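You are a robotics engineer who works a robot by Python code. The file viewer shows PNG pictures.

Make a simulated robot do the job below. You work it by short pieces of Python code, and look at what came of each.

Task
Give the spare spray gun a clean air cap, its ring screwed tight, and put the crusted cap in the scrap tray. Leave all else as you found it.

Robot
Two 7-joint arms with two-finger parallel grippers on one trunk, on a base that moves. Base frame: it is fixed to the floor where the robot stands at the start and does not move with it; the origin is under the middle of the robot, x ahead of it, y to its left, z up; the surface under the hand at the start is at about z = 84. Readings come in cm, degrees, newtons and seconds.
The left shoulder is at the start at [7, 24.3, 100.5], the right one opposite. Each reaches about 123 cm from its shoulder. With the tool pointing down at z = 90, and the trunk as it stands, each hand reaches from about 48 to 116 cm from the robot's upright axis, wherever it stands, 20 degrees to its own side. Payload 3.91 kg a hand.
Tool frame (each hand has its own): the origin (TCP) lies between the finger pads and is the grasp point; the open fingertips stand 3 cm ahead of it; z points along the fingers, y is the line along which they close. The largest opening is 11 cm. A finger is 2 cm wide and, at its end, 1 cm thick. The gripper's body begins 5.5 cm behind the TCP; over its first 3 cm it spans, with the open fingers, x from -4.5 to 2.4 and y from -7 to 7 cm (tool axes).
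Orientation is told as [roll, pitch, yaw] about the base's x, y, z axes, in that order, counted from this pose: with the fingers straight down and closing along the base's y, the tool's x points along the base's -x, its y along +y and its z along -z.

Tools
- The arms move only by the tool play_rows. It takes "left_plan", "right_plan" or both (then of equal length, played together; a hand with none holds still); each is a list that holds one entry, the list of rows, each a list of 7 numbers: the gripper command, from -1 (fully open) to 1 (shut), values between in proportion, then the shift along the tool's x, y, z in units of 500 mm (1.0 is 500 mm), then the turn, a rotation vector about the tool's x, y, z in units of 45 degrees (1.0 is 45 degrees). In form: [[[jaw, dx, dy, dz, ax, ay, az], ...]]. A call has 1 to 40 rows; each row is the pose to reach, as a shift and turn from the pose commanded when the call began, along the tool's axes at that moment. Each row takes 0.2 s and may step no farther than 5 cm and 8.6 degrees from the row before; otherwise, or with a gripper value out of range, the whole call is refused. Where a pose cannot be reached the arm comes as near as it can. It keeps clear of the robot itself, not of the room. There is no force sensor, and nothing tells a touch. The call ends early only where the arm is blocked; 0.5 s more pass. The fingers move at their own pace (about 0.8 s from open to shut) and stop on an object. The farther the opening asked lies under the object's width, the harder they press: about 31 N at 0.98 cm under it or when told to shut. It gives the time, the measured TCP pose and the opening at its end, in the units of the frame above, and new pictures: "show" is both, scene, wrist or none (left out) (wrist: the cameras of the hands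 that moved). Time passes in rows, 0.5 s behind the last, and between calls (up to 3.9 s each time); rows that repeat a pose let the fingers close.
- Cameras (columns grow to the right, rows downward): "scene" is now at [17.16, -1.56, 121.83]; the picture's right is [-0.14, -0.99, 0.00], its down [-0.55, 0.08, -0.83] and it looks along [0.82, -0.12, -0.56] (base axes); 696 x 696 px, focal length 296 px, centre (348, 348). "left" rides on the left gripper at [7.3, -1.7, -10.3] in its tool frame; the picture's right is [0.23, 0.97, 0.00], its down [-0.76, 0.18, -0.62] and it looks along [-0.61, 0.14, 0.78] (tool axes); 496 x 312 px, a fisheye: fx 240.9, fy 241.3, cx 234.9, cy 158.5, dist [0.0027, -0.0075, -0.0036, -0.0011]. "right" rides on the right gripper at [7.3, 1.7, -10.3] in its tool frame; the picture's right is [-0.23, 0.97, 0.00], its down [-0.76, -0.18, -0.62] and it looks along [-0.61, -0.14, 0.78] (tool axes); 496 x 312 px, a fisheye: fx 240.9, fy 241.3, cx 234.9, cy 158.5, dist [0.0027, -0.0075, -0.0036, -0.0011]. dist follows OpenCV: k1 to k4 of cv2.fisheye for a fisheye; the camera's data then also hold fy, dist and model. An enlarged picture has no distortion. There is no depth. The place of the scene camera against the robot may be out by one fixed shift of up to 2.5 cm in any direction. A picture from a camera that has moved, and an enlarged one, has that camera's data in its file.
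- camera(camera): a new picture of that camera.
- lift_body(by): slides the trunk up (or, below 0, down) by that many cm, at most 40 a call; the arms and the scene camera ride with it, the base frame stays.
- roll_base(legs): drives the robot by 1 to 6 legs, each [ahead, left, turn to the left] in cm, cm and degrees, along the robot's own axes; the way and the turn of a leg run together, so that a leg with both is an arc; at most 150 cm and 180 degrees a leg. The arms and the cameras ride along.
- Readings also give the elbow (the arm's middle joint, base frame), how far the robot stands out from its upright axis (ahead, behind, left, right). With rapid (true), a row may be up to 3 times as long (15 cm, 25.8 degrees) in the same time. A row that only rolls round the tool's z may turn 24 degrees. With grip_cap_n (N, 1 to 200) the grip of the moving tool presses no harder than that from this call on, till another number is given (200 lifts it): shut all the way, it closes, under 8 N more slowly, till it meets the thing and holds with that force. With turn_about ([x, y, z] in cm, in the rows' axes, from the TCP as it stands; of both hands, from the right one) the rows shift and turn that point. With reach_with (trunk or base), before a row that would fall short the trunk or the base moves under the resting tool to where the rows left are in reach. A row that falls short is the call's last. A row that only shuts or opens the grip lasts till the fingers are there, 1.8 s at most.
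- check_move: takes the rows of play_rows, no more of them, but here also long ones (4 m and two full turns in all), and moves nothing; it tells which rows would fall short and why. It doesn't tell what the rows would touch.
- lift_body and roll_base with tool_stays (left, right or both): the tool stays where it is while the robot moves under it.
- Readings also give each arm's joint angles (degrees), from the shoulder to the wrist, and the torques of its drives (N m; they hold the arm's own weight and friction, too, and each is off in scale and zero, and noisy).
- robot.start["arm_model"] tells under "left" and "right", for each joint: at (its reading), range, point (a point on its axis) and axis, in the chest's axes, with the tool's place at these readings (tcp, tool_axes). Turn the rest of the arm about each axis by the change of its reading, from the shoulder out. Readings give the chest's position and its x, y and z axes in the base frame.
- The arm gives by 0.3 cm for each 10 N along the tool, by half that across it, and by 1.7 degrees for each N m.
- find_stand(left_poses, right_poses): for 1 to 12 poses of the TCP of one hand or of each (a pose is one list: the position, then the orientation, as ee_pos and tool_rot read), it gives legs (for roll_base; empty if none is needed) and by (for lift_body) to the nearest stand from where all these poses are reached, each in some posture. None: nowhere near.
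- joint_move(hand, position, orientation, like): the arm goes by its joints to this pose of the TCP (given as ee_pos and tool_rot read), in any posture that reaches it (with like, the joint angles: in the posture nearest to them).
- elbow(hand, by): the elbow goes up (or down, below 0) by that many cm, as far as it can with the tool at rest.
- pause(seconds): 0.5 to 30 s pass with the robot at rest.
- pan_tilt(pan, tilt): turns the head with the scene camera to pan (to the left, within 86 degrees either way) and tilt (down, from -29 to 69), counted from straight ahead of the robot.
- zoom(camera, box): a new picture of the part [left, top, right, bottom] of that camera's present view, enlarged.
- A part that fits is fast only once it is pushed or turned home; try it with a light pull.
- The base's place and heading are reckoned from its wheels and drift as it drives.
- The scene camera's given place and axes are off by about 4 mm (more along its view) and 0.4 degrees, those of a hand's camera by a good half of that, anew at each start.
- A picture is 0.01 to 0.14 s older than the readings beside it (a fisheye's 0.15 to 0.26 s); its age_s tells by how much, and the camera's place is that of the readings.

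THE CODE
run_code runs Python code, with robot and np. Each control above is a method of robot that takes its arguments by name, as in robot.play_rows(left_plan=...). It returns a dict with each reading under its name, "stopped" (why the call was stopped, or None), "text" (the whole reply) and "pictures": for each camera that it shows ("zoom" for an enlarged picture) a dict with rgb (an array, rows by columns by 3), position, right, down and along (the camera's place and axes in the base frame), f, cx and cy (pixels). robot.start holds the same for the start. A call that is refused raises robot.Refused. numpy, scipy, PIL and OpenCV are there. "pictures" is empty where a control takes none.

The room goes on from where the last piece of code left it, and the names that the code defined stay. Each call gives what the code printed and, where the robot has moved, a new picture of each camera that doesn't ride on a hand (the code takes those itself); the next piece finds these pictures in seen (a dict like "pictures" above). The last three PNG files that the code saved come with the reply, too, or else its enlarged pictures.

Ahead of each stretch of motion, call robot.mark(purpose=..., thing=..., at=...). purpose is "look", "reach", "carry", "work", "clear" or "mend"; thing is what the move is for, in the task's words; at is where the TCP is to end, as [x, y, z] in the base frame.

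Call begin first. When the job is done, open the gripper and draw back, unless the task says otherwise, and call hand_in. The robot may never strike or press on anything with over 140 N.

Request:
begin()

```text
The code runs in /workdir/runs/start0.
time_s: 0.0
left_ee_pos: [84.03, 29.33, 109.72]
left_tool_rot: [0.0, 0.1, 0.0]
left_width: 11.02
left_joint angles: [98.2, 42.7, -70.1, 85.6, 94.1, -115.4, 44.8]
left_joint torques: [46.44, 0.21, 15.17, -0.15, 0.26, -0.27, 0.03]
left_elbow: [48.28, 58.34, 107.81]
right_ee_pos: [60.03, -22.42, 107.11]
right_tool_rot: [0.1, 0.0, 0.0]
right_width: 11.01
right_joint angles: [93.3, 51.2, -61.4, 120.5, -71.6, 115.2, -106.1]
right_joint torques: [29.0, -2.48, 10.71, -4.91, 0.0, 0.5, 0.33]
right_elbow: [43.15, -64.39, 104.05]
trunk travel left (down, up): [-45.0, 49.0]
robot x, y, heading: [-0.16, -0.02, 0.0]
stands out: [90.8, 27.0, 67.9, 73.6]
chest position: [1.06, -0.01, 100.45]
chest axes: [[1.0, 0.0, -0.0098], [0.0, 1.0, 0.0001], [0.0098, -0.0001, 1.0]]
head pan, tilt: [-8.1, 33.4]
at 0 s; pictures: scene
```

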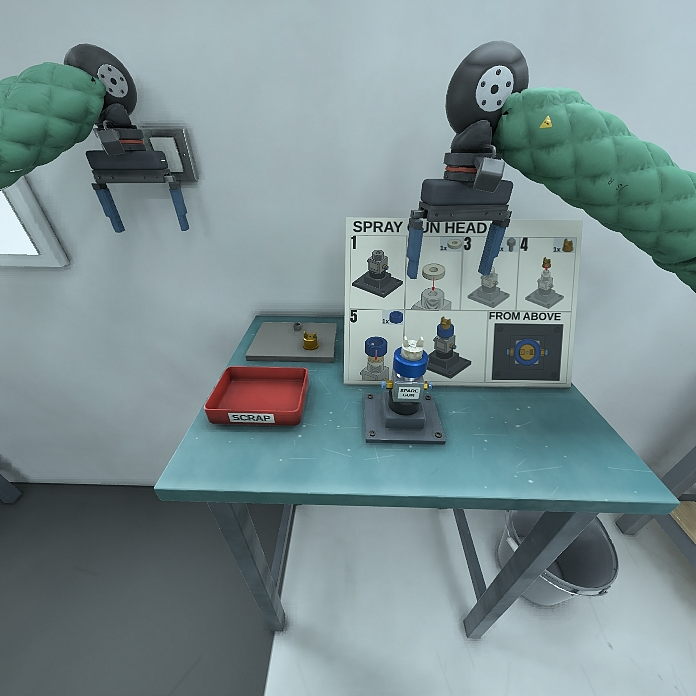

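```python
print(robot.start.keys())
from PIL import Image
def z(box,name,cam='scene'):
    r=robot.zoom(camera=cam,box=box)
    p=r['pictures']['zoom']
    Image.fromarray(p['rgb']).save(name+'.png')
    return p
p1=z([340,205,590,395],'poster')
p2=z([350,325,470,445],'gun')
p3=z([240,295,350,375],'mat')
for p in (p1,p2,p3): print({k:v for k,v in p.items() if k!='rgb'},p['rgb'].shape)
print(robot.start['arm_model'])
```

```text
dict_keys(['stopped', 'text', 'time_s', 'left_ee_pos', 'left_tool_rot', 'left_width', 'left_joint angles', 'left_joint torques', 'left_elbow', 'right_ee_pos', 'right_tool_rot', 'right_width', 'right_joint angles', 'right_joint torques', 'right_elbow', 'trunk travel left (down, up)', 'robot x, y, heading', 'stands out', 'chest position', 'chest axes', 'head pan, tilt', 'pictures', 'arm_model'])
{'position': array([ 17.16,  -1.56, 121.83]), 'right': array([-0.1402, -0.9901,  0.0013]), 'down': array([-0.5535,  0.0773, -0.8292]), 'along': array([ 0.8209, -0.117 , -0.5589]), 'f': 823.5, 'cx': 22.3, 'cy': 481.6, 'age_s': 0.037} (696, 696, 3)
{'position': array([ 17.16,  -1.56, 121.83]), 'right': array([-0.1402, -0.9901,  0.0013]), 'down': array([-0.5535,  0.0773, -0.8292]), 'along': array([ 0.8209, -0.117 , -0.5589]), 'f': 1715.6, 'cx': -11.6, 'cy': 133.4, 'age_s': 0.037} (696, 696, 3)
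{'position': array([ 17.16,  -1.56, 121.83]), 'right': array([-0.1402, -0.9901,  0.0013]), 'down': array([-0.5535,  0.0773, -0.8292]), 'along': array([ 0.8209, -0.117 , -0.5589]), 'f': 1871.6, 'cx': 683.3, 'cy': 430.3, 'age_s': 0.037} (696, 696, 3)
{'left': {'at': [98.19, 42.72, -70.12, 85.56, 94.12, -115.41, 44.77], 'range': [[-66.0, 170.0], [-23.0, 147.0], [-147.0, 147.0], [2.0, 144.0], [-164.0, 164.0], [-115.0, 115.0], [-172.0, 172.0]], 'point': [[6.02, 15.6, 0.13], [6.02, 24.26, 0.13], [17.8, 35.27, 1.94], [47.43, 58.39, 7.78], [60.07, 50.93, 15.11], [81.57, 29.34, 30.07], [81.67, 29.34, 24.57]], 'axis': [[0.0, -1.0, 0.0001], [-0.1522, 0.0001, 0.9884], [-0.7261, -0.6785, -0.1117], [0.3711, -0.2499, -0.8943], [-0.6333, 0.6362, -0.4406], [-0.704, -0.7101, -0.0133], [-0.0185, -0.0003, 0.9998]], 'slides': [False, False, False, False, False, False, False], 'tcp': [81.92, 29.34, 11.07], 'tool_axes': [[-0.9998, -0.0002, -0.0185], [-0.0002, 1.0, 0.0003], [0.0185, 0.0003, -0.9998]]}, 'right': {'at': [93.27, 51.24, -61.36, 120.51, -71.61, 115.21, -106.15], 'range': [[-66.0, 170.0], [-23.0, 147.0], [-147.0, 147.0], [2.0, 144.0], [-164.0, 164.0], [-115.0, 115.0], [-172.0, 172.0]], 'point': [[6.02, -15.58, 0.14], [6.02, -24.24, 0.14], [16.15, -36.89, 0.82], [42.22, -64.37, 4.34], [49.33, -51.94, 12.34], [57.6, -22.43, 26.93], [57.7, -22.44, 21.44]], 'axis': [[0.0, -1.0, 0.0001], [0.0668, -0.0001, -0.9978], [0.6247, -0.7797, 0.0419], [-0.4315, -0.3, 0.8508], [0.2436, 0.8693, 0.4301], [-0.9604, 0.2781, -0.0181], [0.0187, -0.0005, -0.9998]], 'slides': [False, False, False, False, False, False, False], 'tcp': [57.96, -22.44, 7.94], 'tool_axes': [[-0.9998, 0.0, -0.0187], [0.0, 1.0, -0.0005], [0.0187, -0.0005, -0.9998]]}}
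at 0 s; pictures: poster.png, gun.png, mat.png
```

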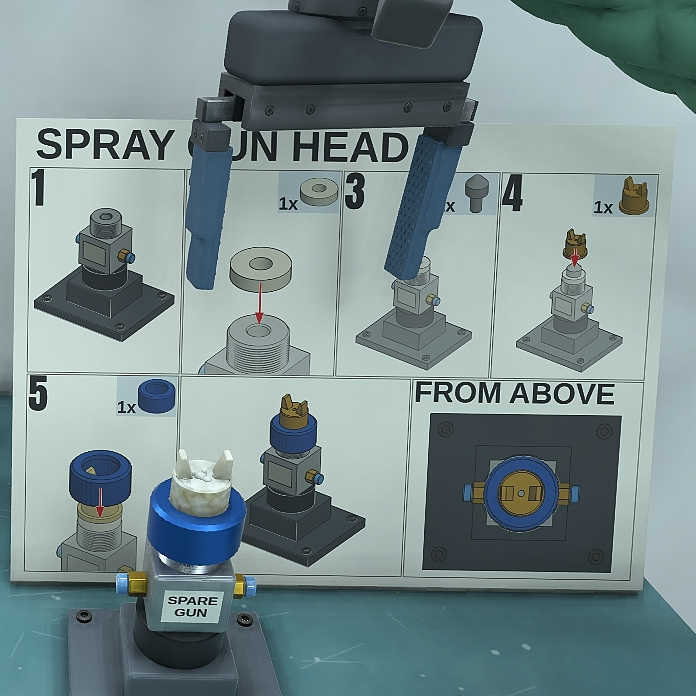

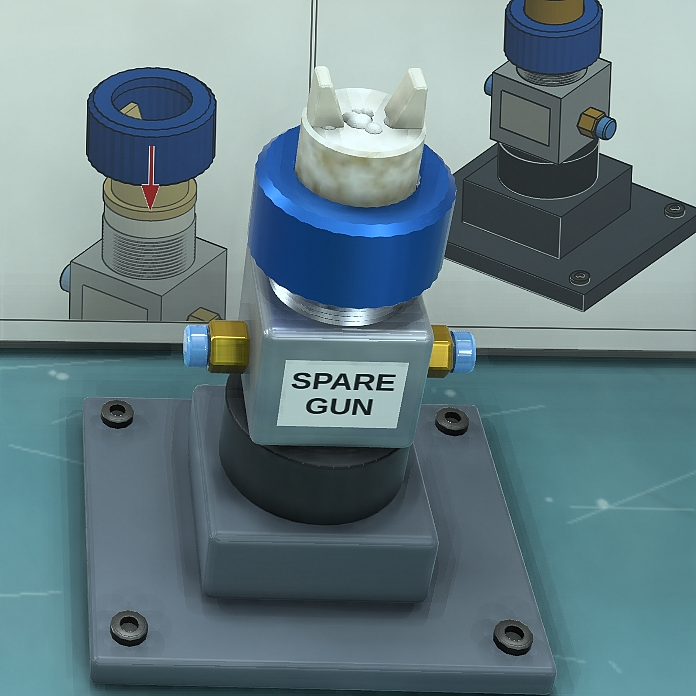

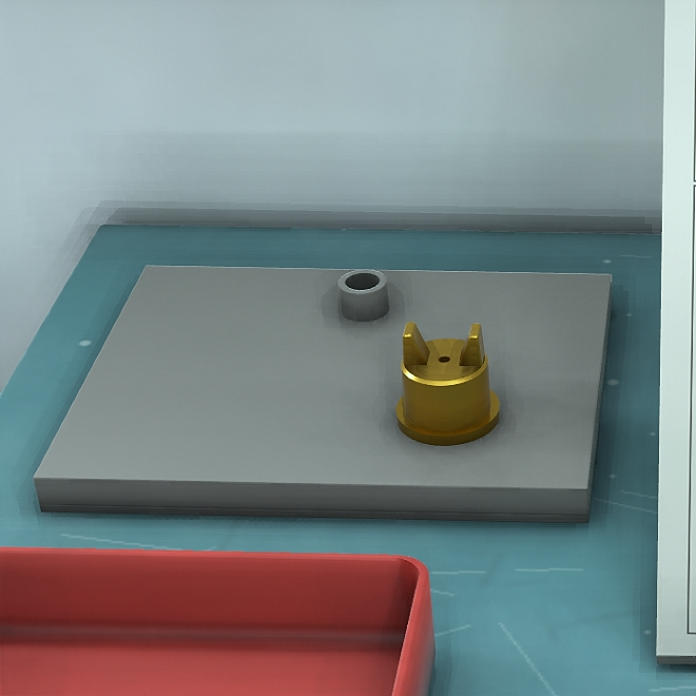

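```python
pa=z([480,310,575,385],'above')
pb=z([400,228,580,315],'steps')
pc=z([350,305,480,385],'five')
```

```text
at 0 s; pictures: above.png, steps.png, five.png
```

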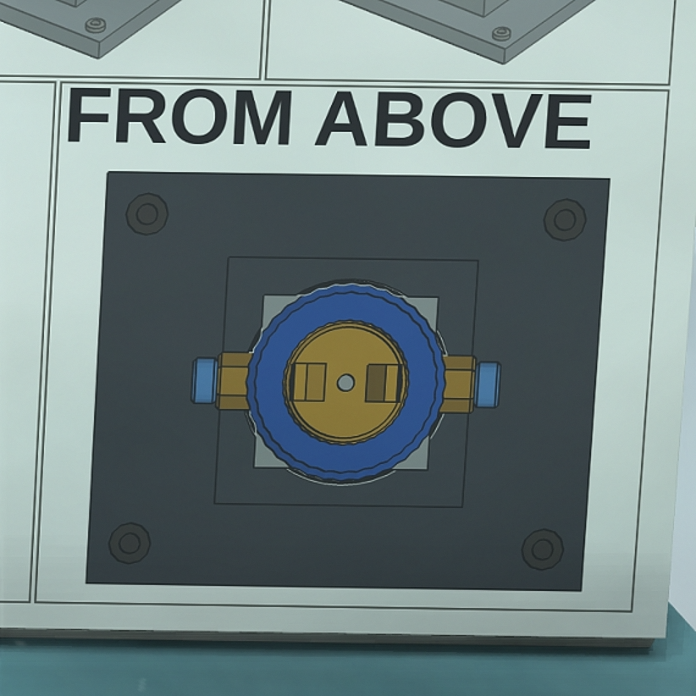

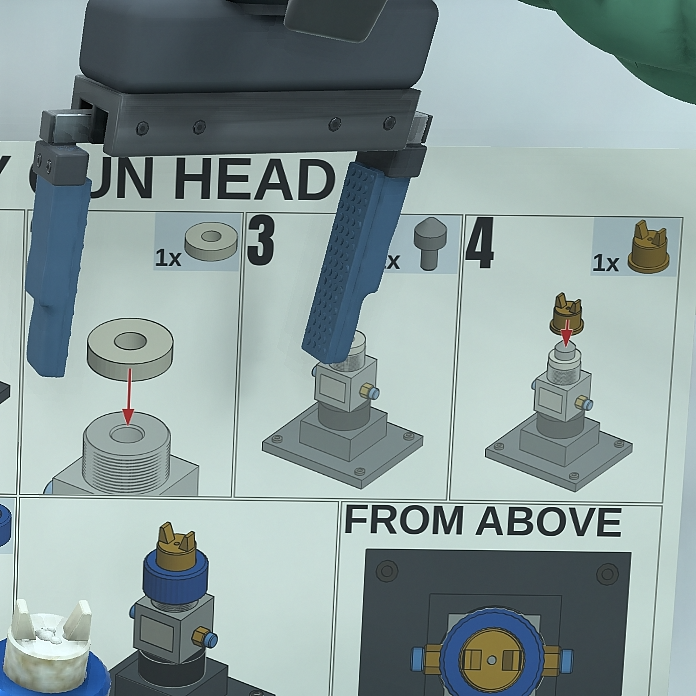

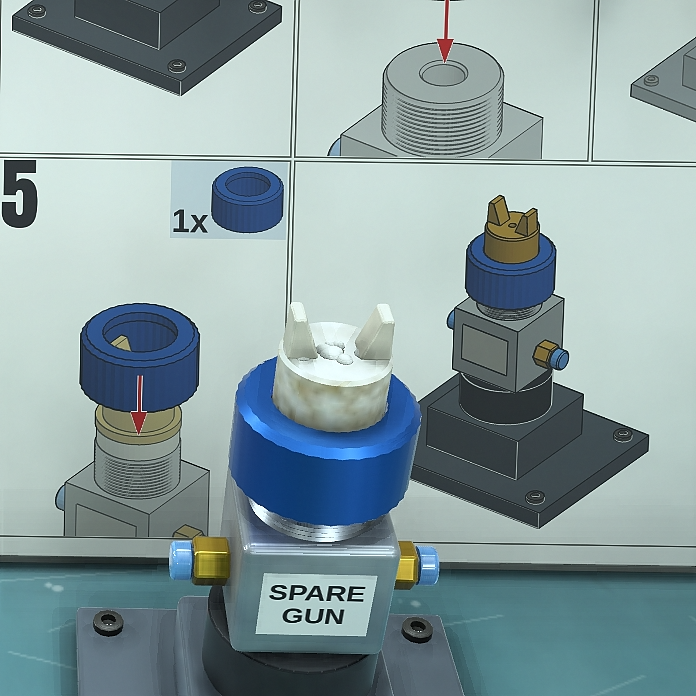

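```python
L0=robot.camera(camera='left')['pictures']['left']
R0=robot.camera(camera='right')['pictures']['right']
for n,p in (('L0',L0),('R0',R0)):
    Image.fromarray(p['rgb']).resize((992,624),Image.LANCZOS).save(n+'.png')
    print({k:v for k,v in p.items() if k!='rgb'})
S0=robot.start['pictures']['scene']
print({k:v for k,v in S0.items() if k!='rgb'})
```

```text
{'position': array([ 76.95,  27.59, 120.12]), 'right': array([-2.273e-01,  9.738e-01,  6.000e-04]), 'down': array([0.7628, 0.1777, 0.6217]), 'along': array([ 0.6053,  0.1418, -0.7832]), 'f': 240.9, 'cx': 234.9, 'cy': 158.5, 'fy': 241.3, 'dist': array([ 0.0027, -0.0075, -0.0036, -0.0011]), 'model': 'fisheye', 'age_s': 0.197}
{'position': array([ 52.79, -20.71, 117.24]), 'right': array([ 0.2281,  0.9736, -0.001 ]), 'down': array([ 0.7615, -0.1778,  0.6232]), 'along': array([ 0.6066, -0.143 , -0.782 ]), 'f': 240.9, 'cx': 234.9, 'cy': 158.5, 'fy': 241.3, 'dist': array([ 0.0027, -0.0075, -0.0036, -0.0011]), 'model': 'fisheye', 'age_s': 0.219}
{'position': array([ 17.16,  -1.56, 121.83]), 'right': array([-0.1402, -0.9901,  0.0013]), 'down': array([-0.5535,  0.0773, -0.8292]), 'along': array([ 0.8209, -0.117 , -0.5589]), 'f': 295.8, 'cx': 348.0, 'cy': 348.0, 'age_s': 0.037}
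at 0 s; pictures: L0.png, R0.png
```

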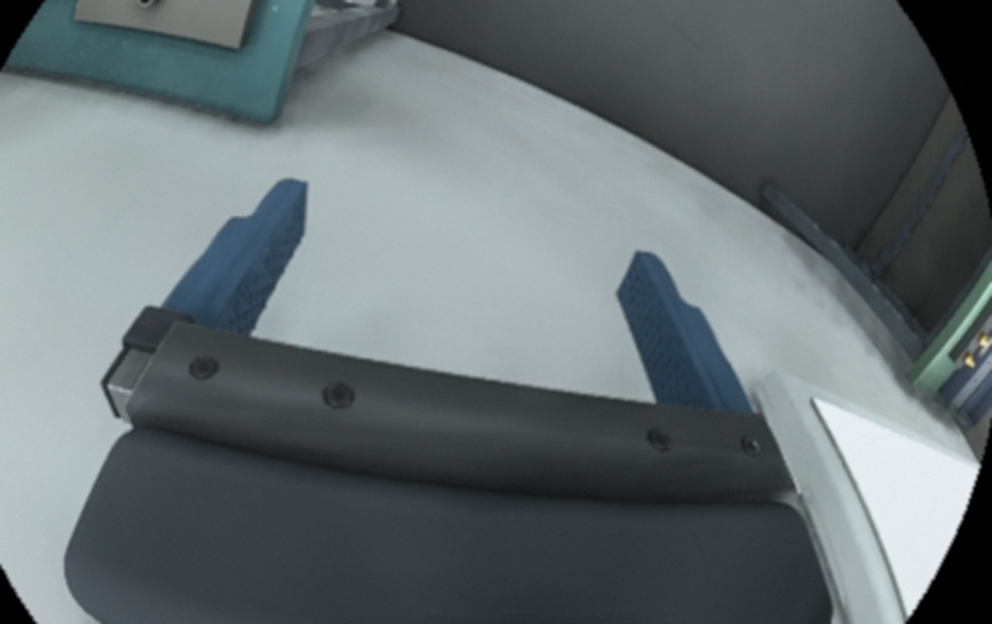

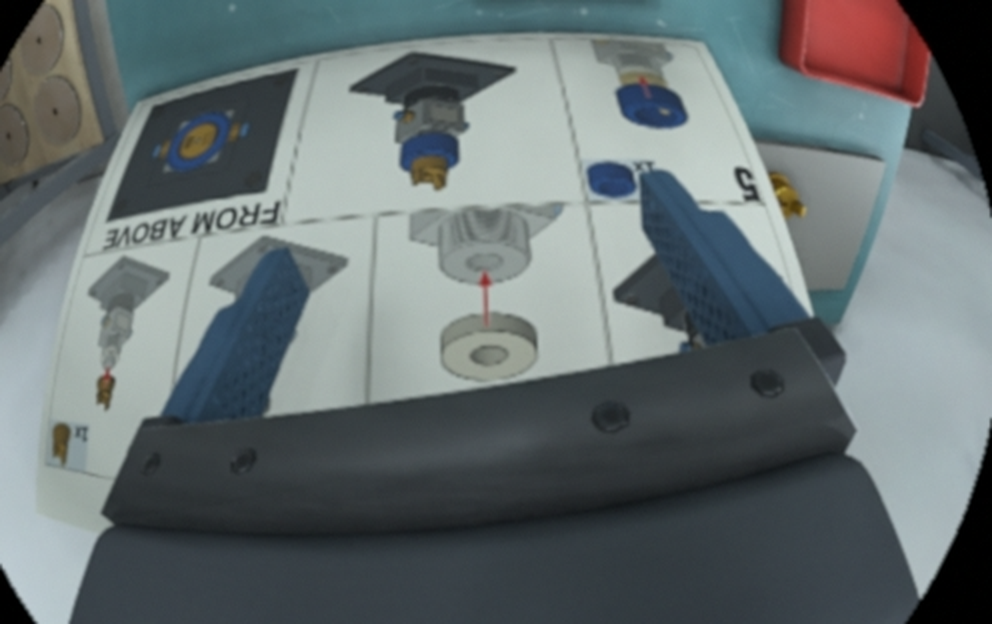

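```python
import cv2
from scipy.spatial.transform import Rotation as Rot
np.set_printoptions(precision=2,suppress=True)
def ray(p,u,v):
    if p.get('model')=='fisheye':
        K=np.array([[p['f'],0,p['cx']],[0,p['fy'],p['cy']],[0,0,1]])
        x,y=cv2.fisheye.undistortPoints(np.array([[[u,v]]],float),K,np.array(p['dist'],float))[0,0]
    else:
        x,y=(u-p['cx'])/p['f'],(v-p['cy'])/p['f']
    d=x*p['right']+y*p['down']+p['along']
    return np.array(p['position'],float),d/np.linalg.norm(d)
def onz(p,u,v,z):
    o,d=ray(p,u,v); return o+d*(z-o[2])/d[2]
def proj(p,X):
    X=np.atleast_2d(np.array(X,float))-p['position']
    c=np.stack([X@p['right'],X@p['down'],X@p['along']],1)
    if p.get('model')=='fisheye':
        r=np.hypot(c[:,0],c[:,1]); th=np.arctan2(r,c[:,2]); k=p['dist']
        td=th*(1+k[0]*th**2+k[1]*th**4+k[2]*th**6+k[3]*th**8)
        return np.stack([p['cx']+p['f']*td*c[:,0]/r,p['cy']+p['fy']*td*c[:,1]/r],1)
    return np.stack([p['cx']+p['f']*c[:,0]/c[:,2],p['cy']+p['f']*c[:,1]/c[:,2]],1)
def tri(obs):
    A=np.zeros((3,3));b=np.zeros(3)
    rs=[ray(*o) for o in obs]
    for o,d in rs:
        M=np.eye(3)-np.outer(d,d);A+=M;b+=M@o
    X=np.linalg.solve(A,b)
    return X,[round(float(np.linalg.norm(np.cross(X-o,d))),2) for o,d in rs]
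for n,uv in dict(tFL=(155,488),tFR=(678,503),tBL=(256,316),posterL=(344,385),posterR=(571,389),trayFL=(207,425),trayFR=(300,428)).items():
    print(n,onz(S0,*uv,84))
for uv in [(92,684),(555,694)]: print('base bottom',onz(p2,*uv,84))
for uv in [(117,412),(451,420),(128,627),(512,636)]: print('screw',onz(p2,*uv,85))
for uv in [(41,511),(588,521)]: print('mat bottom',onz(p3,*uv,84))
for uv in [(35,478),(590,489),(146,266),(611,274),(448,414),(364,308)]: print('mat top',onz(p3,*uv,85.2))
# triangulate
print('tray BL', tri([(S0,228,367),(R0,922/2,102/2)]))
print('mat FL', tri([(p3,35,478),(R0,884/2,159/2)]))
print('mat BL', tri([(p3,146,266),(R0,846/2,290/2),(L0,241/2,47/2)]))
print('bush', tri([(p3,362,280),(L0,146/2,0)]))
print('poster BL', tri([(S0,344,383),(R0,704/2,41/2)]))
print('poster BR', tri([(S0,571,387),(R0,137/2,102/2)]))
print('poster TR', tri([(S0,582,221),(R0,46/2,465/2)]))
```

```text
tFL [43.   20.91 84.  ]
tFR [ 31.44 -46.6   84.  ]
tBL [91.63 13.15 84.  ]
posterL [60.18 -6.92 84.  ]
posterR [ 53.06 -49.5   84.  ]
trayFL [53.44 16.74 84.  ]
trayFR [50.67  1.56 84.  ]
base bottom [46.27 -8.53 84.  ]
base bottom [ 44.24 -20.66  84.  ]
screw [ 55.43 -11.05  85.  ]
screw [ 53.65 -21.17  85.  ]
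screw [47.19 -9.66 85.  ]
screw [ 45.47 -19.78  85.  ]
mat bottom [70.89 12.81 84.  ]
mat bottom [67.75 -5.53 84.  ]
mat top [71.14 12.82 85.2 ]
mat top [67.91 -5.64 85.2 ]
mat top [85.66 10.52 85.2 ]
mat top [82.43 -7.93 85.2 ]
mat top [73.14 -1.11 85.2 ]
mat top [81.07  1.84 85.2 ]
tray BL (array([61.7 , 13.7 , 89.29]), [0.14, 0.14])
mat FL (array([67.81, 11.8 , 87.15]), [0.31, 0.31])
mat BL (array([83.03, 11.12, 85.82]), [1.21, 0.55, 0.82])
bush (array([79.51,  2.43, 86.6 ]), [0.93, 0.93])
poster BL (array([57.77, -6.54, 86.69]), [0.11, 0.11])
poster BR (array([ 51.33, -46.34,  86.2 ]), [0.52, 0.52])
poster TR (array([ 63.39, -46.06, 110.46]), [1.77, 1.77])
at 0 s; pictures: none, as the robot has not moved
```

```python
g1=z([395,190,525,290],'g1')
g2=z([80,150,200,245],'g2')
for p,t in ((g1,robot.start['right_ee_pos']),(g2,robot.start['left_ee_pos'])):
    t=np.array(t)
    for sy in (1,-1):
        for yy in (5.5,6.5):
            for xx in (-1,1):
                print(sy,yy,xx,proj(p,t+[xx,sy*yy,-3]))
```

```text
1 5.5 -1 [[ 68.59 593.83]]
1 5.5 1 [[ 48.26 568.53]]
1 6.5 -1 [[ 35.28 595.65]]
1 6.5 1 [[ 16.06 570.22]]
-1 5.5 -1 [[424.09 574.43]]
-1 5.5 1 [[392.39 550.44]]
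-1 6.5 -1 [[455.45 572.72]]
-1 6.5 1 [[422.78 548.84]]
1 5.5 -1 [[220.9  599.06]]
1 5.5 1 [[249.42 584.4 ]]
1 6.5 -1 [[189.   600.09]]
1 6.5 1 [[218.45 585.38]]
-1 5.5 -1 [[563.5  588.01]]
-1 5.5 1 [[582.23 573.95]]
-1 6.5 -1 [[593.91 587.03]]
-1 6.5 1 [[611.79 573.02]]
at 0 s; pictures: g1.png, g2.png
```

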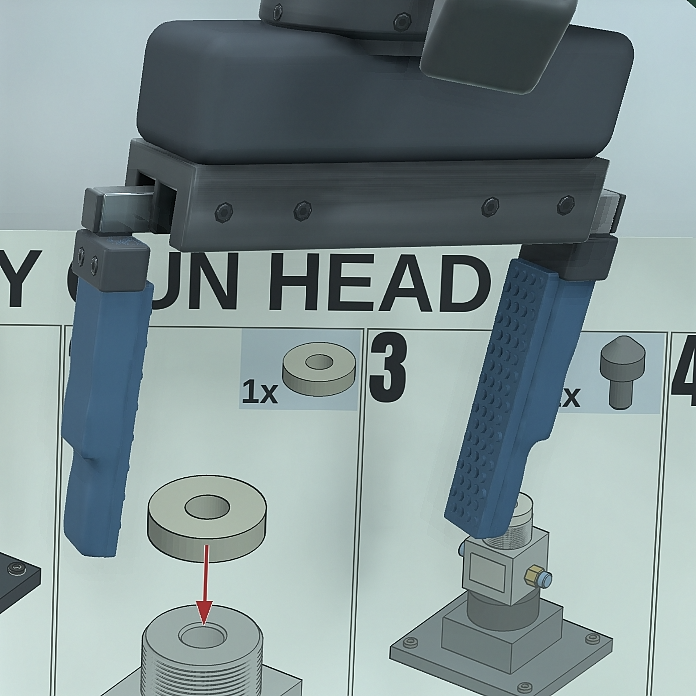

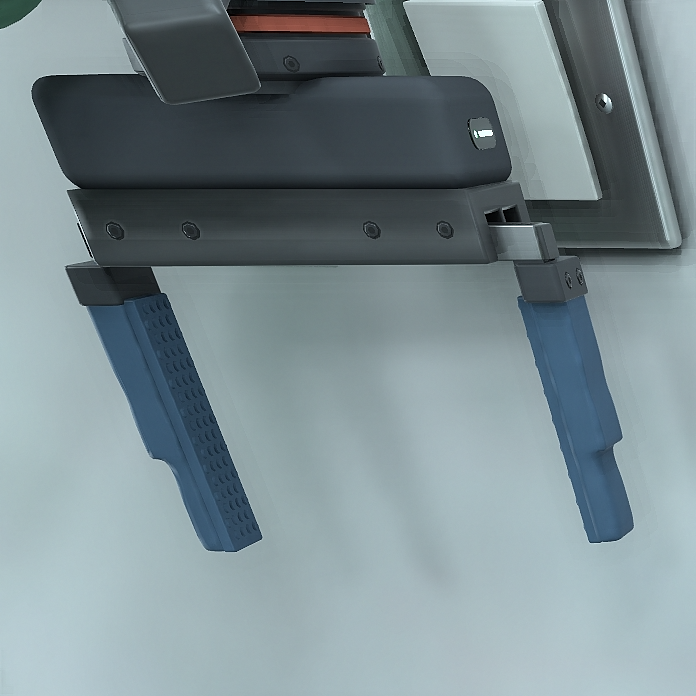

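```python
from scipy.optimize import least_squares
tR=np.array(robot.start['right_ee_pos']);tL=np.array(robot.start['left_ee_pos'])
obs=[(g1,tR+[-1,5.5,-3],(116,556)),(g1,tR+[-1,-5.5,-3],(478,539)),(g1,tR+[1,-5.5,-3],(445,516)),
(g2,tL+[-1,5.5,-3],(235,552)),(g2,tL+[1,5.5,-3],(262,539)),(g2,tL+[-1,-5.5,-3],(589,543))]
def res(s):
    return np.concatenate([proj(p,X-s)[0]-uv for p,X,uv in obs])
r=least_squares(res,np.zeros(3));print(r.x,r.fun)
SH=r.x
def sh(p):
    q=dict(p);q['position']=p['position']+SH;return q
S=sh(S0);P2=sh(p2);P3=sh(p3)
print('tray BL', tri([(S,228,367),(R0,922/2,102/2)]))
print('mat FL', tri([(P3,35,478),(R0,884/2,159/2)]))
print('mat BL', tri([(P3,146,266),(R0,846/2,290/2),(L0,241/2,47/2)]))
print('bush', tri([(P3,362,280),(L0,146/2,0)]))
print('poster BL', tri([(S,344,383),(R0,704/2,41/2)]))
print('poster BR', tri([(S,571,387),(R0,137/2,102/2)]))
print('poster TR', tri([(S,582,221),(R0,46/2,465/2)]))
for uv in [(117,412),(451,420),(128,627),(512,636)]: print('screw',onz(P2,*uv,85))
```

```text
[ 0.39  1.17 -1.36] [ 1.83 -4.26  1.15 -5.88 -0.06 -5.93  0.4   6.88  1.97  6.11 -5.83  5.53]
tray BL (array([61.98, 14.89, 88.15]), [0.0, 0.0])
mat FL (array([68.38, 13.08, 85.79]), [0.18, 0.18])
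mat BL (array([83.03, 11.53, 85.3 ]), [0.38, 0.21, 0.23])
bush (array([79.25,  2.99, 86.17]), [0.17, 0.17])
poster BL (array([58.16, -5.57, 85.12]), [0.14, 0.14])
poster BR (array([ 51.61, -46.09,  85.17]), [0.37, 0.37])
poster TR (array([ 63.14, -44.78, 109.99]), [0.9, 0.9])
screw [54.4  -9.53 85.  ]
screw [ 52.69 -19.27  85.  ]
screw [46.47 -8.19 85.  ]
screw [ 44.81 -17.94  85.  ]
at 0 s; pictures: none, as the robot has not moved
```

```python
def corr(p,x):
    q=dict(p);Rm=Rot.from_rotvec(np.radians(x[3:6])).as_matrix()
    q['position']=p['position']+x[:3]
    for k in ('right','down','along'): q[k]=Rm@p[k]
    return q
def res(x):
    return np.concatenate([(proj(corr(p,x),X)[0]-uv)/2.5 for p,X,uv in obs]+[x[3:]/0.3,x[:3]/1.5])
r=least_squares(res,np.zeros(6));print(r.x,r.fun)
CX=r.x
S=corr(S0,CX);P2=corr(p2,CX);P3=corr(p3,CX)
print('tray BL', tri([(S,228,367),(R0,922/2,102/2)]))
print('mat FL', tri([(P3,35,478),(R0,884/2,159/2)]))
print('mat BL', tri([(P3,146,266),(R0,846/2,290/2),(L0,241/2,47/2)]))
print('bush', tri([(P3,362,280),(L0,146/2,0)]))
print('poster BL', tri([(S,344,383),(R0,704/2,41/2)]))
print('poster BR', tri([(S,571,387),(R0,137/2,102/2)]))
sc=np.array([onz(P2,*uv,85.3) for uv in [(117,412),(451,420),(128,627),(512,636)]]);print(sc,sc.mean(0))
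c=sc.mean(0)
def onaxis(p,u,v,c):
    o,d=ray(p,u,v)
    t=((c[:2]-o[:2])@d[:2])/(d[:2]@d[:2]); X=o+t*d
    return X,(X-o)@p['along']
for n,uv,w in [('captop',(363,121),125),('ringtop',(357,176),200),('ringbot',(346,251),197),('black top',(318,420),187),('horn tips',(369,70),92),('fittings',(330,349),292)]:
    X,dep=onaxis(P2,*uv,c);print(n,X,w*dep/P2['f'])
for n,uv,w,zz in [('cap flange',(448,412),104,85.6),('cap top',(444,360),85,88.0)]:
    X=onz(P3,*uv,zz);print(n,X,w*((X-P3['position'])@P3['along'])/P3['f'])
```

```text
[ 0.4   1.2  -1.21 -0.28  0.15  0.09] [ 0.62 -0.08  0.04  0.03 -0.34 -0.12  0.39  0.1   1.03 -0.2  -1.88  0.32
 -0.94  0.49  0.29  0.27  0.8  -0.81]
tray BL (array([61.96, 14.87, 88.11]), [0.05, 0.05])
mat FL (array([68.37, 13.06, 85.74]), [0.13, 0.13])
mat BL (array([83.03, 11.52, 85.24]), [0.39, 0.23, 0.22])
bush (array([79.25,  2.94, 86.1 ]), [0.17, 0.17])
poster BL (array([58.13, -5.63, 85.18]), [0.1, 0.1])
poster BR (array([ 51.58, -46.02,  85.44]), [0.25, 0.25])
[[ 54.13  -9.57  85.3 ]
 [ 52.49 -19.29  85.3 ]
 [ 46.25  -8.25  85.3 ]
 [ 44.65 -17.98  85.3 ]] [ 49.38 -13.77  85.3 ]
captop [ 49.37 -13.8   98.45] 2.921162094302996
ringtop [ 49.35 -13.86  96.88] 4.7748267986610715
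ringbot [ 49.34 -13.87  94.62] 4.848485707560145
black top [ 49.36 -13.84  88.94] 4.949876388695269
horn tips [ 49.38 -13.77  99.84] 2.1084630014646333
fittings [ 49.35 -13.86  91.43] 7.4912330530464
cap flange [70.9  -0.03 85.6 ] 3.5178210305367292
cap top [70.37 -0.03 88.  ] 2.794264972280392
at 0 s; pictures: none, as the robot has not moved
```

```python
R0m=np.diag([-1.,1,-1])
def Rof(rpy): return Rot.from_euler('xyz',rpy,degrees=True).as_matrix()@R0m
def Ryaw(y): return Rof([0,0,y])
AM=robot.start['arm_model']
def fk(hand,q,rd=robot.start):
    m=AM[hand];T=np.eye(4);pts=[]
    for i in range(7):
        a=np.array(m['axis'][i]);p=np.array(m['point'][i])
        pts.append((T@np.r_[p,1])[:3])
        Rm=Rot.from_rotvec(a/np.linalg.norm(a)*np.radians(q[i]-m['at'][i])).as_matrix()
        Ti=np.eye(4);Ti[:3,:3]=Rm;Ti[:3,3]=p-Rm@p;T=T@Ti
    C=np.array(rd['chest axes']).T;c0=np.array(rd['chest position'])
    return c0+C@(T@np.r_[m['tcp'],1])[:3], C@T[:3,:3]@np.array(m['tool_axes']).T,[c0+C@p for p in pts]
print(fk('right',robot.start['right_joint angles'])[:2])
def ik(hand,pos,Rm,q0,rd=robot.start,w=0.002):
    rg=np.array(AM[hand]['range'])
    def f(q):
        p,Rr,_=fk(hand,q,rd)
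        return np.r_[p-pos,np.degrees(Rot.from_matrix(Rr@Rm.T).as_rotvec())*0.5,w*(q-q0)]
    r=least_squares(f,np.clip(q0,rg[:,0]+.01,rg[:,1]-.01),bounds=(rg[:,0],rg[:,1]))
    return r.x,np.linalg.norm(r.fun[:6]),fk(hand,r.x,rd)[2][3]
qR=np.array(robot.start['right_joint angles']);qL=np.array(robot.start['left_joint angles'])
for zz in (107,97.7): print('R',zz,ik('right',np.array([49.4,-13.8,zz]),Ryaw(0),qR))
for zz in (107,99): print('L',zz,ik('left',np.array([49.4,-13.8,zz]),Ryaw(-10),qL))
print('L cap',ik('left',np.array([70.6,0,89]),Ryaw(-10),qL))
print('L tray',ik('left',np.array([56,8,89]),Ryaw(-10),qL))
def mkrows(p0,yaw0,way,R_0=None):
    # way: list of (jaw,pos,yaw)
    Rm=Ryaw(yaw0) if R_0 is None else R_0
    rows=[]
    for j,p,y in way:
        d=Rm.T@(np.array(p)-p0)/50
        rows.append([float(j),*map(float,d),0.,0.,float(-(y-yaw0)/45)])
    return rows
G=np.array([49.38,-13.8])
rows=mkrows(tR,0,[(-1,[*G,107],-90),(-1,[*G,97.7],-180),(-1,[*G,97.7],-90),(-1,[*G,97.7],0),(-1,[*G,97.7],80),(-1,[*G,107],80)])
print(robot.check_move(right_plan=[rows])['text'])
rows=mkrows(tL,0,[(-1,[56,8,107],-10),(-1,[56,8,90],-10),(-1,[70.6,0,89],-10)])
print(robot.check_move(left_plan=[rows])['text'])
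print(robot.find_stand(left_poses=[[*G,107,0,0,-10],[*G,99,0,0,-10],[56,8,89,0,0,-10],[70.6,0,89,0,0,-10]],right_poses=[[*G,107,0,0,-10],[*G,97.7,0,0,-10]])['text'])
```

```text
(array([ 59.1 , -22.41, 107.82]), array([[-1.  ,  0.  ,  0.01],
       [ 0.  ,  1.  , -0.  ],
       [-0.01, -0.  , -1.  ]]))
R 107 (array([ 96.63,  44.82, -62.43, 130.43, -64.22, 110.6 , -88.47]), np.float64(0.00022409630245288196), array([ 47.3 , -60.03, 106.92]))
R 97.7 (array([ 88.51,  46.66, -65.34, 135.4 , -73.47, 107.07, -88.99]), np.float64(0.0002262106159371319), array([ 46.68, -61.27, 101.03]))
L 107 (array([ 103.07,   13.9 ,  -72.46,  114.85,  110.67, -102.78,   95.26]), np.float64(0.0005776245796339515), array([ 58.79,  33.81, 113.68]))
L 99 (array([  95.89,   14.  ,  -74.66,  118.68,  103.29, -101.78,   96.82]), np.float64(0.0006064714366398249), array([ 60.04,  33.86, 106.97]))
L cap (array([  85.01,   28.31,  -75.74,  106.29,   89.06, -102.63,   67.33]), np.float64(0.00032084434189297214), array([56.29, 46.73, 97.14]))
L tray (array([  84.56,   40.44,  -74.48,  128.39,   94.22, -101.96,   77.83]), np.float64(0.0004874681938579579), array([50.45, 56.61, 97.39]))
every row is in reach
every row is in reach
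legs: []
by: 0.0
at 0 s; pictures: scene
```

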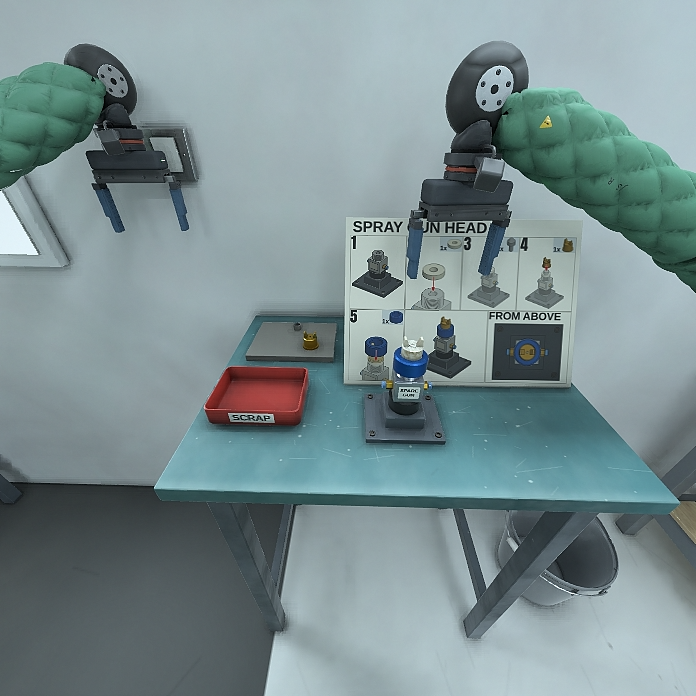

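```python
P1=corr(p1,CX)
BL=onz(P1,11,579,84.6);BR=onz(P1,642,590,84.6);print(BL,BR)
e=(BR-BL)/np.linalg.norm(BR-BL)
for uv,B in (((17,118),BL),((676,126),BR)):
    o,d=ray(P1,*uv);t=((B-o)@e)/(d@e);T=o+t*d;print(T,T-B,np.degrees(np.arctan2(np.hypot(*(T-B)[:2]),(T-B)[2])))
print(np.degrees(np.arctan2(e[0],-e[1])))
for n,uv in dict(a=(228,367),b=(309,369),c=(301,411),d=(205,408)).items(): print(n,onz(S,*uv,87.5))
g3=z([420,20,560,230],'g3')
```

```text
[58.9  -5.63 84.6 ] [ 52.36 -46.66  84.6 ]
[ 72.05  -7.73 110.66] [13.15 -2.1  26.06] 27.063205522153016
[ 66.88 -48.98 110.35] [14.52 -2.31 25.75] 29.72183626540576
-9.056423322405525
a [62.71 15.11 87.5 ]
b [60.21  0.56 87.5 ]
c [50.03  2.07 87.5 ]
d [52.6  16.61 87.5 ]
at 0 s; pictures: g3.png
```

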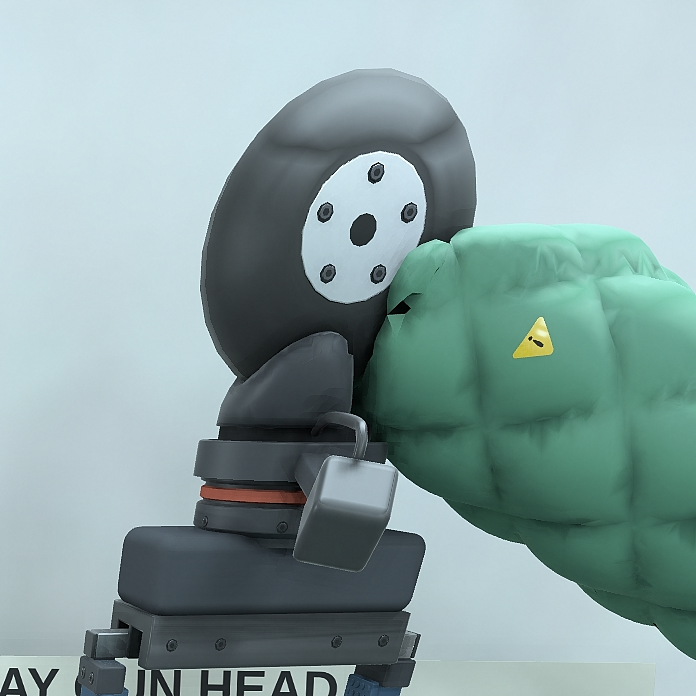

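```python
CMD={'right':dict(p=tR.copy(),yaw=0.,j=-1.),'left':dict(p=tL.copy(),yaw=0.,j=-1.)}
def jw(w): return float(np.clip(1-2*w/11,-1,1))
def path(hand,way,step=3.0,dyaw=8.0,ease=True):
    c=CMD[hand];p,y,j=c['p'].copy(),c['yaw'],c['j'];out=[]
    for w in way:
        p1_=np.array(w.get('p',p),float);y1=w.get('yaw',y);j1=w.get('j',j)
        n=w.get('n') or max(1,int(np.ceil(max(np.linalg.norm(p1_-p)/w.get('step',step),abs(y1-y)/w.get('dyaw',dyaw))-1e-9)))
        for i in range(1,n+1):
            t=i/n;out.append((j+(j1-j)*t,p+(p1_-p)*t,y+(y1-y)*t))
        p,y,j=p1_,y1,j1
    return out
LOG=[]
def play(show='wrist',check=False,**kw):
    plans={};pts={}
    for h in ('left','right'):
        if h in kw: pts[h]=kw.pop(h)
    n=max(len(v) for v in pts.values())
    for h in pts:
        pts[h]=pts[h]+[pts[h][-1]]*(n-len(pts[h]))
        plans[h+'_plan']=[mkrows(CMD[h]['p'],CMD[h]['yaw'],pts[h])]
    if check:
        print(robot.check_move(**plans)['text']);return
    if show!='none': kw['show']=show
    r=robot.play_rows(**plans,**kw)
    for h in pts:
        j,p,y=pts[h][-1];CMD[h]=dict(p=np.array(p,float),yaw=y,j=j)
        print(h,'cmd',CMD[h]['p'],round(y,1),'| meas',r[h+'_ee_pos'],r[h+'_tool_rot'],'w',r[h+'_width'],'\n  q',r[h+'_joint angles'],'\n  tq',r[h+'_joint torques'])
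    print('t',r['time_s'],'stopped',r['stopped'],'chest',r['chest position'])
    if r['stopped']: print(r['text'])
    LOG.append(r);return r
def save2(p,name): Image.fromarray(p['rgb']).resize((992,624),Image.LANCZOS).save(name+'.png')
def zat(cam,X,half,name,ref=None):
    if ref is None: ref=robot.camera(camera=cam)['pictures'][cam]
    q=corr(ref,CX) if cam=='scene' else ref
    u,v=proj(q,X)[0];H,W=ref['rgb'].shape[:2]
    u=np.clip(u,half,W-half);v=np.clip(v,half,H-half)
    p=z([int(u-half),int(v-half),int(u-half)+2*half,int(v-half)+2*half],name,cam)
    return corr(p,CX) if cam=='scene' else p
play(check=True,right=[(-1,[*G,106],-95),(-1,[*G,102],-240),(-1,[*G,97.7],-240),(-1,[*G,97.7],-120),(-1,[*G,97.7],0),(-1,[*G,97.7],70)])
robot.mark(purpose='reach',thing='ring of the spare spray gun',at=[*G,97.7])
r=play(right=path('right',[dict(p=[*G,106],yaw=-100,j=jw(8))]))
A1=r['pictures']['right'];save2(A1,'A1')
A1z=zat('right',[*G,96],50,'A1z',A1)
```

```text
every row is in reach
right cmd [ 49.38 -13.8  106.  ] -100.0 | meas [49.27, -13.73, 106.19] [-0.2, -0.3, -100.0] w 8.01 
  q [118.9, 49.2, -87.3, 131.7, -59.7, 95.5, 4.5] 
  tq [24.64, -7.74, 9.02, -10.84, 0.06, 0.54, 0.24]
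t 4.0 stopped None chest [1.01, 0.03, 100.46]
at 4 s; pictures: scene, A1.png, A1z.png
```

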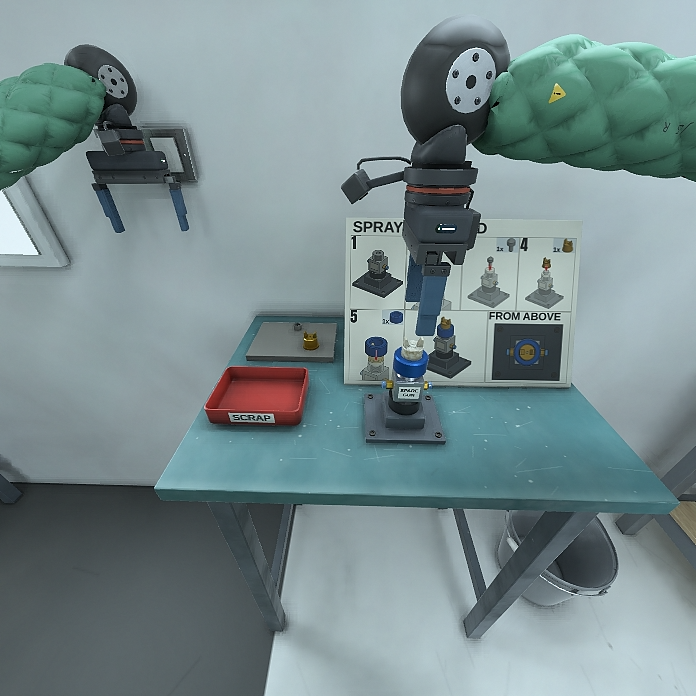

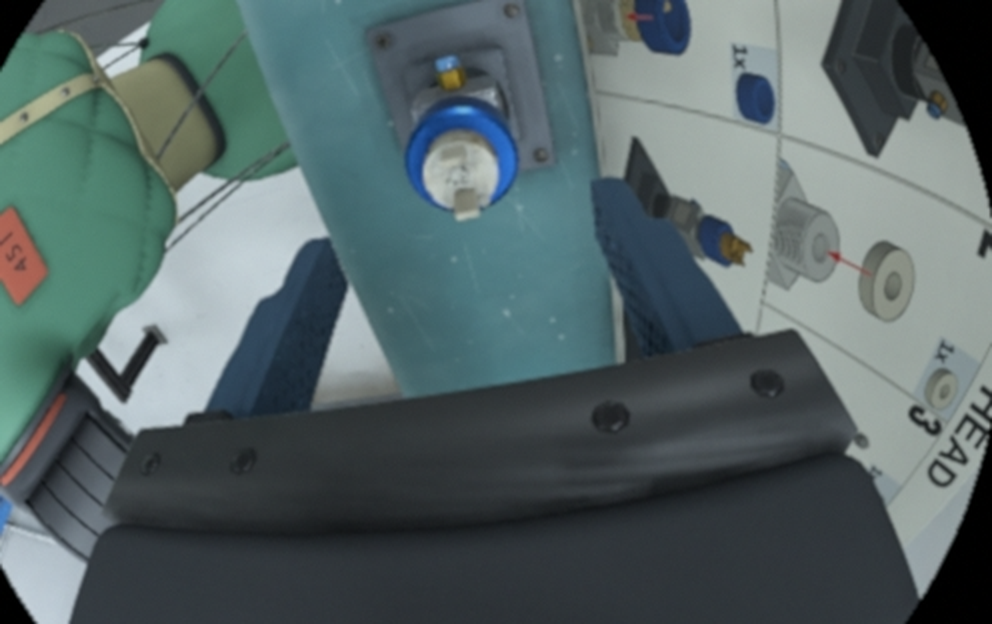

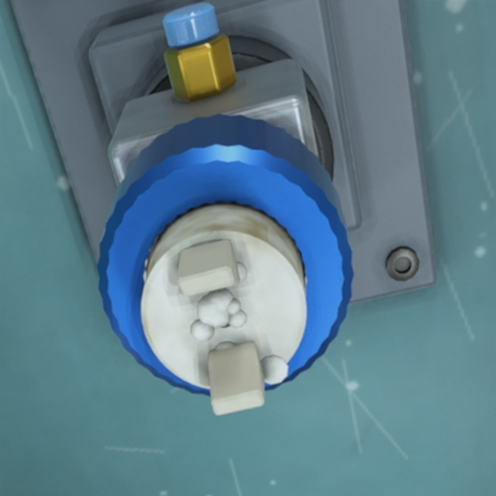

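```python
from PIL import ImageDraw
def circ(c,r,zz,n=90):
    a=np.linspace(0,2*np.pi,n+1);return np.stack([c[0]+r*np.cos(a),c[1]+r*np.sin(a),np.full(n+1,zz)],1)
def over(p,cs,name,k=2):
    im=Image.fromarray(p['rgb']);im=im.resize((im.width*k,im.height*k),Image.LANCZOS);d=ImageDraw.Draw(im)
    for c,r,zz,col in cs:
        uv=(proj(p,circ(c,r,zz))+0.5)*k
        d.line([tuple(x) for x in uv],fill=col,width=1)
    im.save(name+'.png')
def model(c): return [(c,2.42,96.7,'red'),(c,2.42,94.62,'yellow'),(c,1.46,98.45,'lime')]
print({k:v for k,v in A1z.items() if k!='rgb'})
print('cap centre',tri([(A1z,223,310),(P2,363,121)]))
print('screw BR',tri([(A1z,402,263),(P2,451,420)]))
print('screw FL',tri([(A1,383/2,41/2),(P2,128,627)]))
print('screw BL',tri([(A1,512/2,10/2),(P2,117,412)]))
over(A1z,model(G),'o1');over(P2,model(G),'o2',1)
```

```text
{'position': array([ 52.25,  -6.96, 116.3 ]), 'right': array([ 0.92, -0.39, -0.  ]), 'down': array([-0.31, -0.72,  0.63]), 'along': array([-0.25, -0.57, -0.78]), 'f': 1027.9, 'cx': 242.5, 'cy': 622.3, 'age_s': 0.214}
cap centre (array([ 49.04, -13.5 ,  98.63]), [0.17, 0.17])
screw BR (array([ 52.22, -18.98,  85.55]), [0.15, 0.15])
screw FL (array([46.01, -7.9 , 85.64]), [0.28, 0.28])
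screw BL (array([53.95, -9.27, 85.51]), [0.25, 0.25])
at 4 s; pictures: o1.png, o2.png
```

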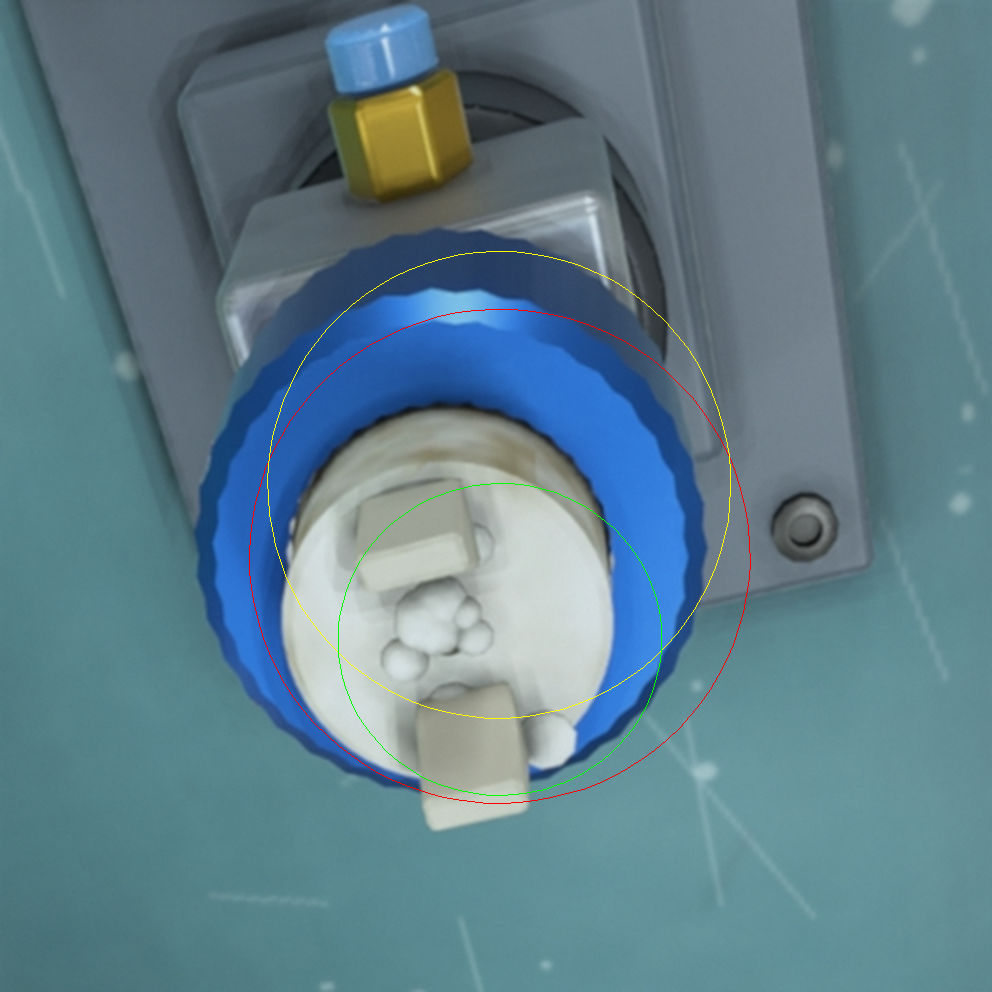

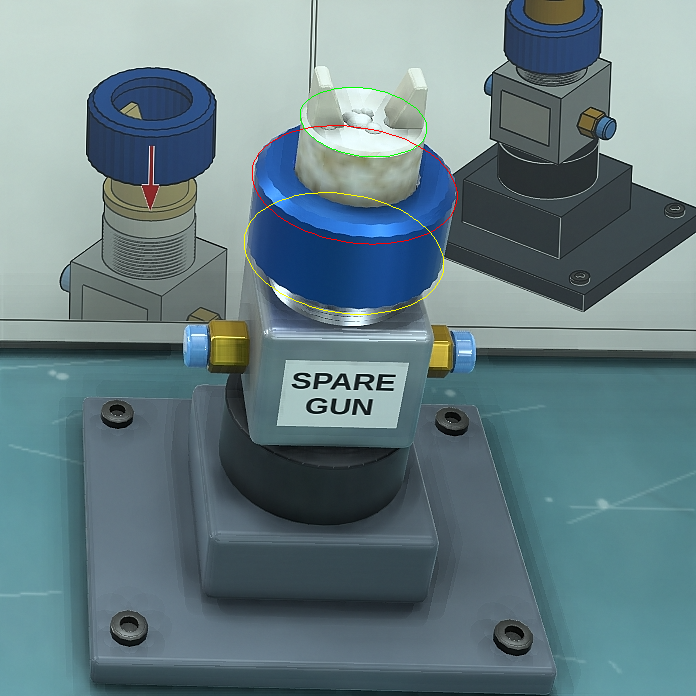

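```python
G=np.array([49.0,-13.45])
robot.mark(purpose='reach',thing='ring of the spare spray gun',at=[*G,97.8])
r=play(right=path('right',[dict(p=[*G,102],yaw=-235,j=jw(7.2))]))
A2=r['pictures']['right'];save2(A2,'A2')
A2z=zat('right',[*G,97],55,'A2z',A2)
over(A2z,[(G,2.42,96.9,'red'),(G,2.42,94.8,'yellow'),(G,1.46,98.65,'lime')],'o1')
print({k:v for k,v in A2z.items() if k!='rgb'})
```

```text
right cmd [ 49.   -13.45 102.  ] -235.0 | meas [48.89, -13.64, 102.2] [0.3, 0.1, 124.8] w 7.24 
  q [133.8, 47.7, -108.1, 134.5, -58.9, 82.1, 135.0] 
  tq [23.1, -9.86, 8.61, -11.46, 0.02, 0.52, 0.24]
t 8.2 stopped None chest [0.91, 0.05, 100.48]
{'position': array([ 51.71, -20.52, 112.55]), 'right': array([-0.93, -0.37,  0.  ]), 'down': array([-0.29,  0.73,  0.62]), 'along': array([-0.23,  0.58, -0.78]), 'f': 991.9, 'cx': 261.4, 'cy': 489.0, 'age_s': 0.219}
at 8 s; pictures: scene, A2.png, A2z.png, o1.png
```

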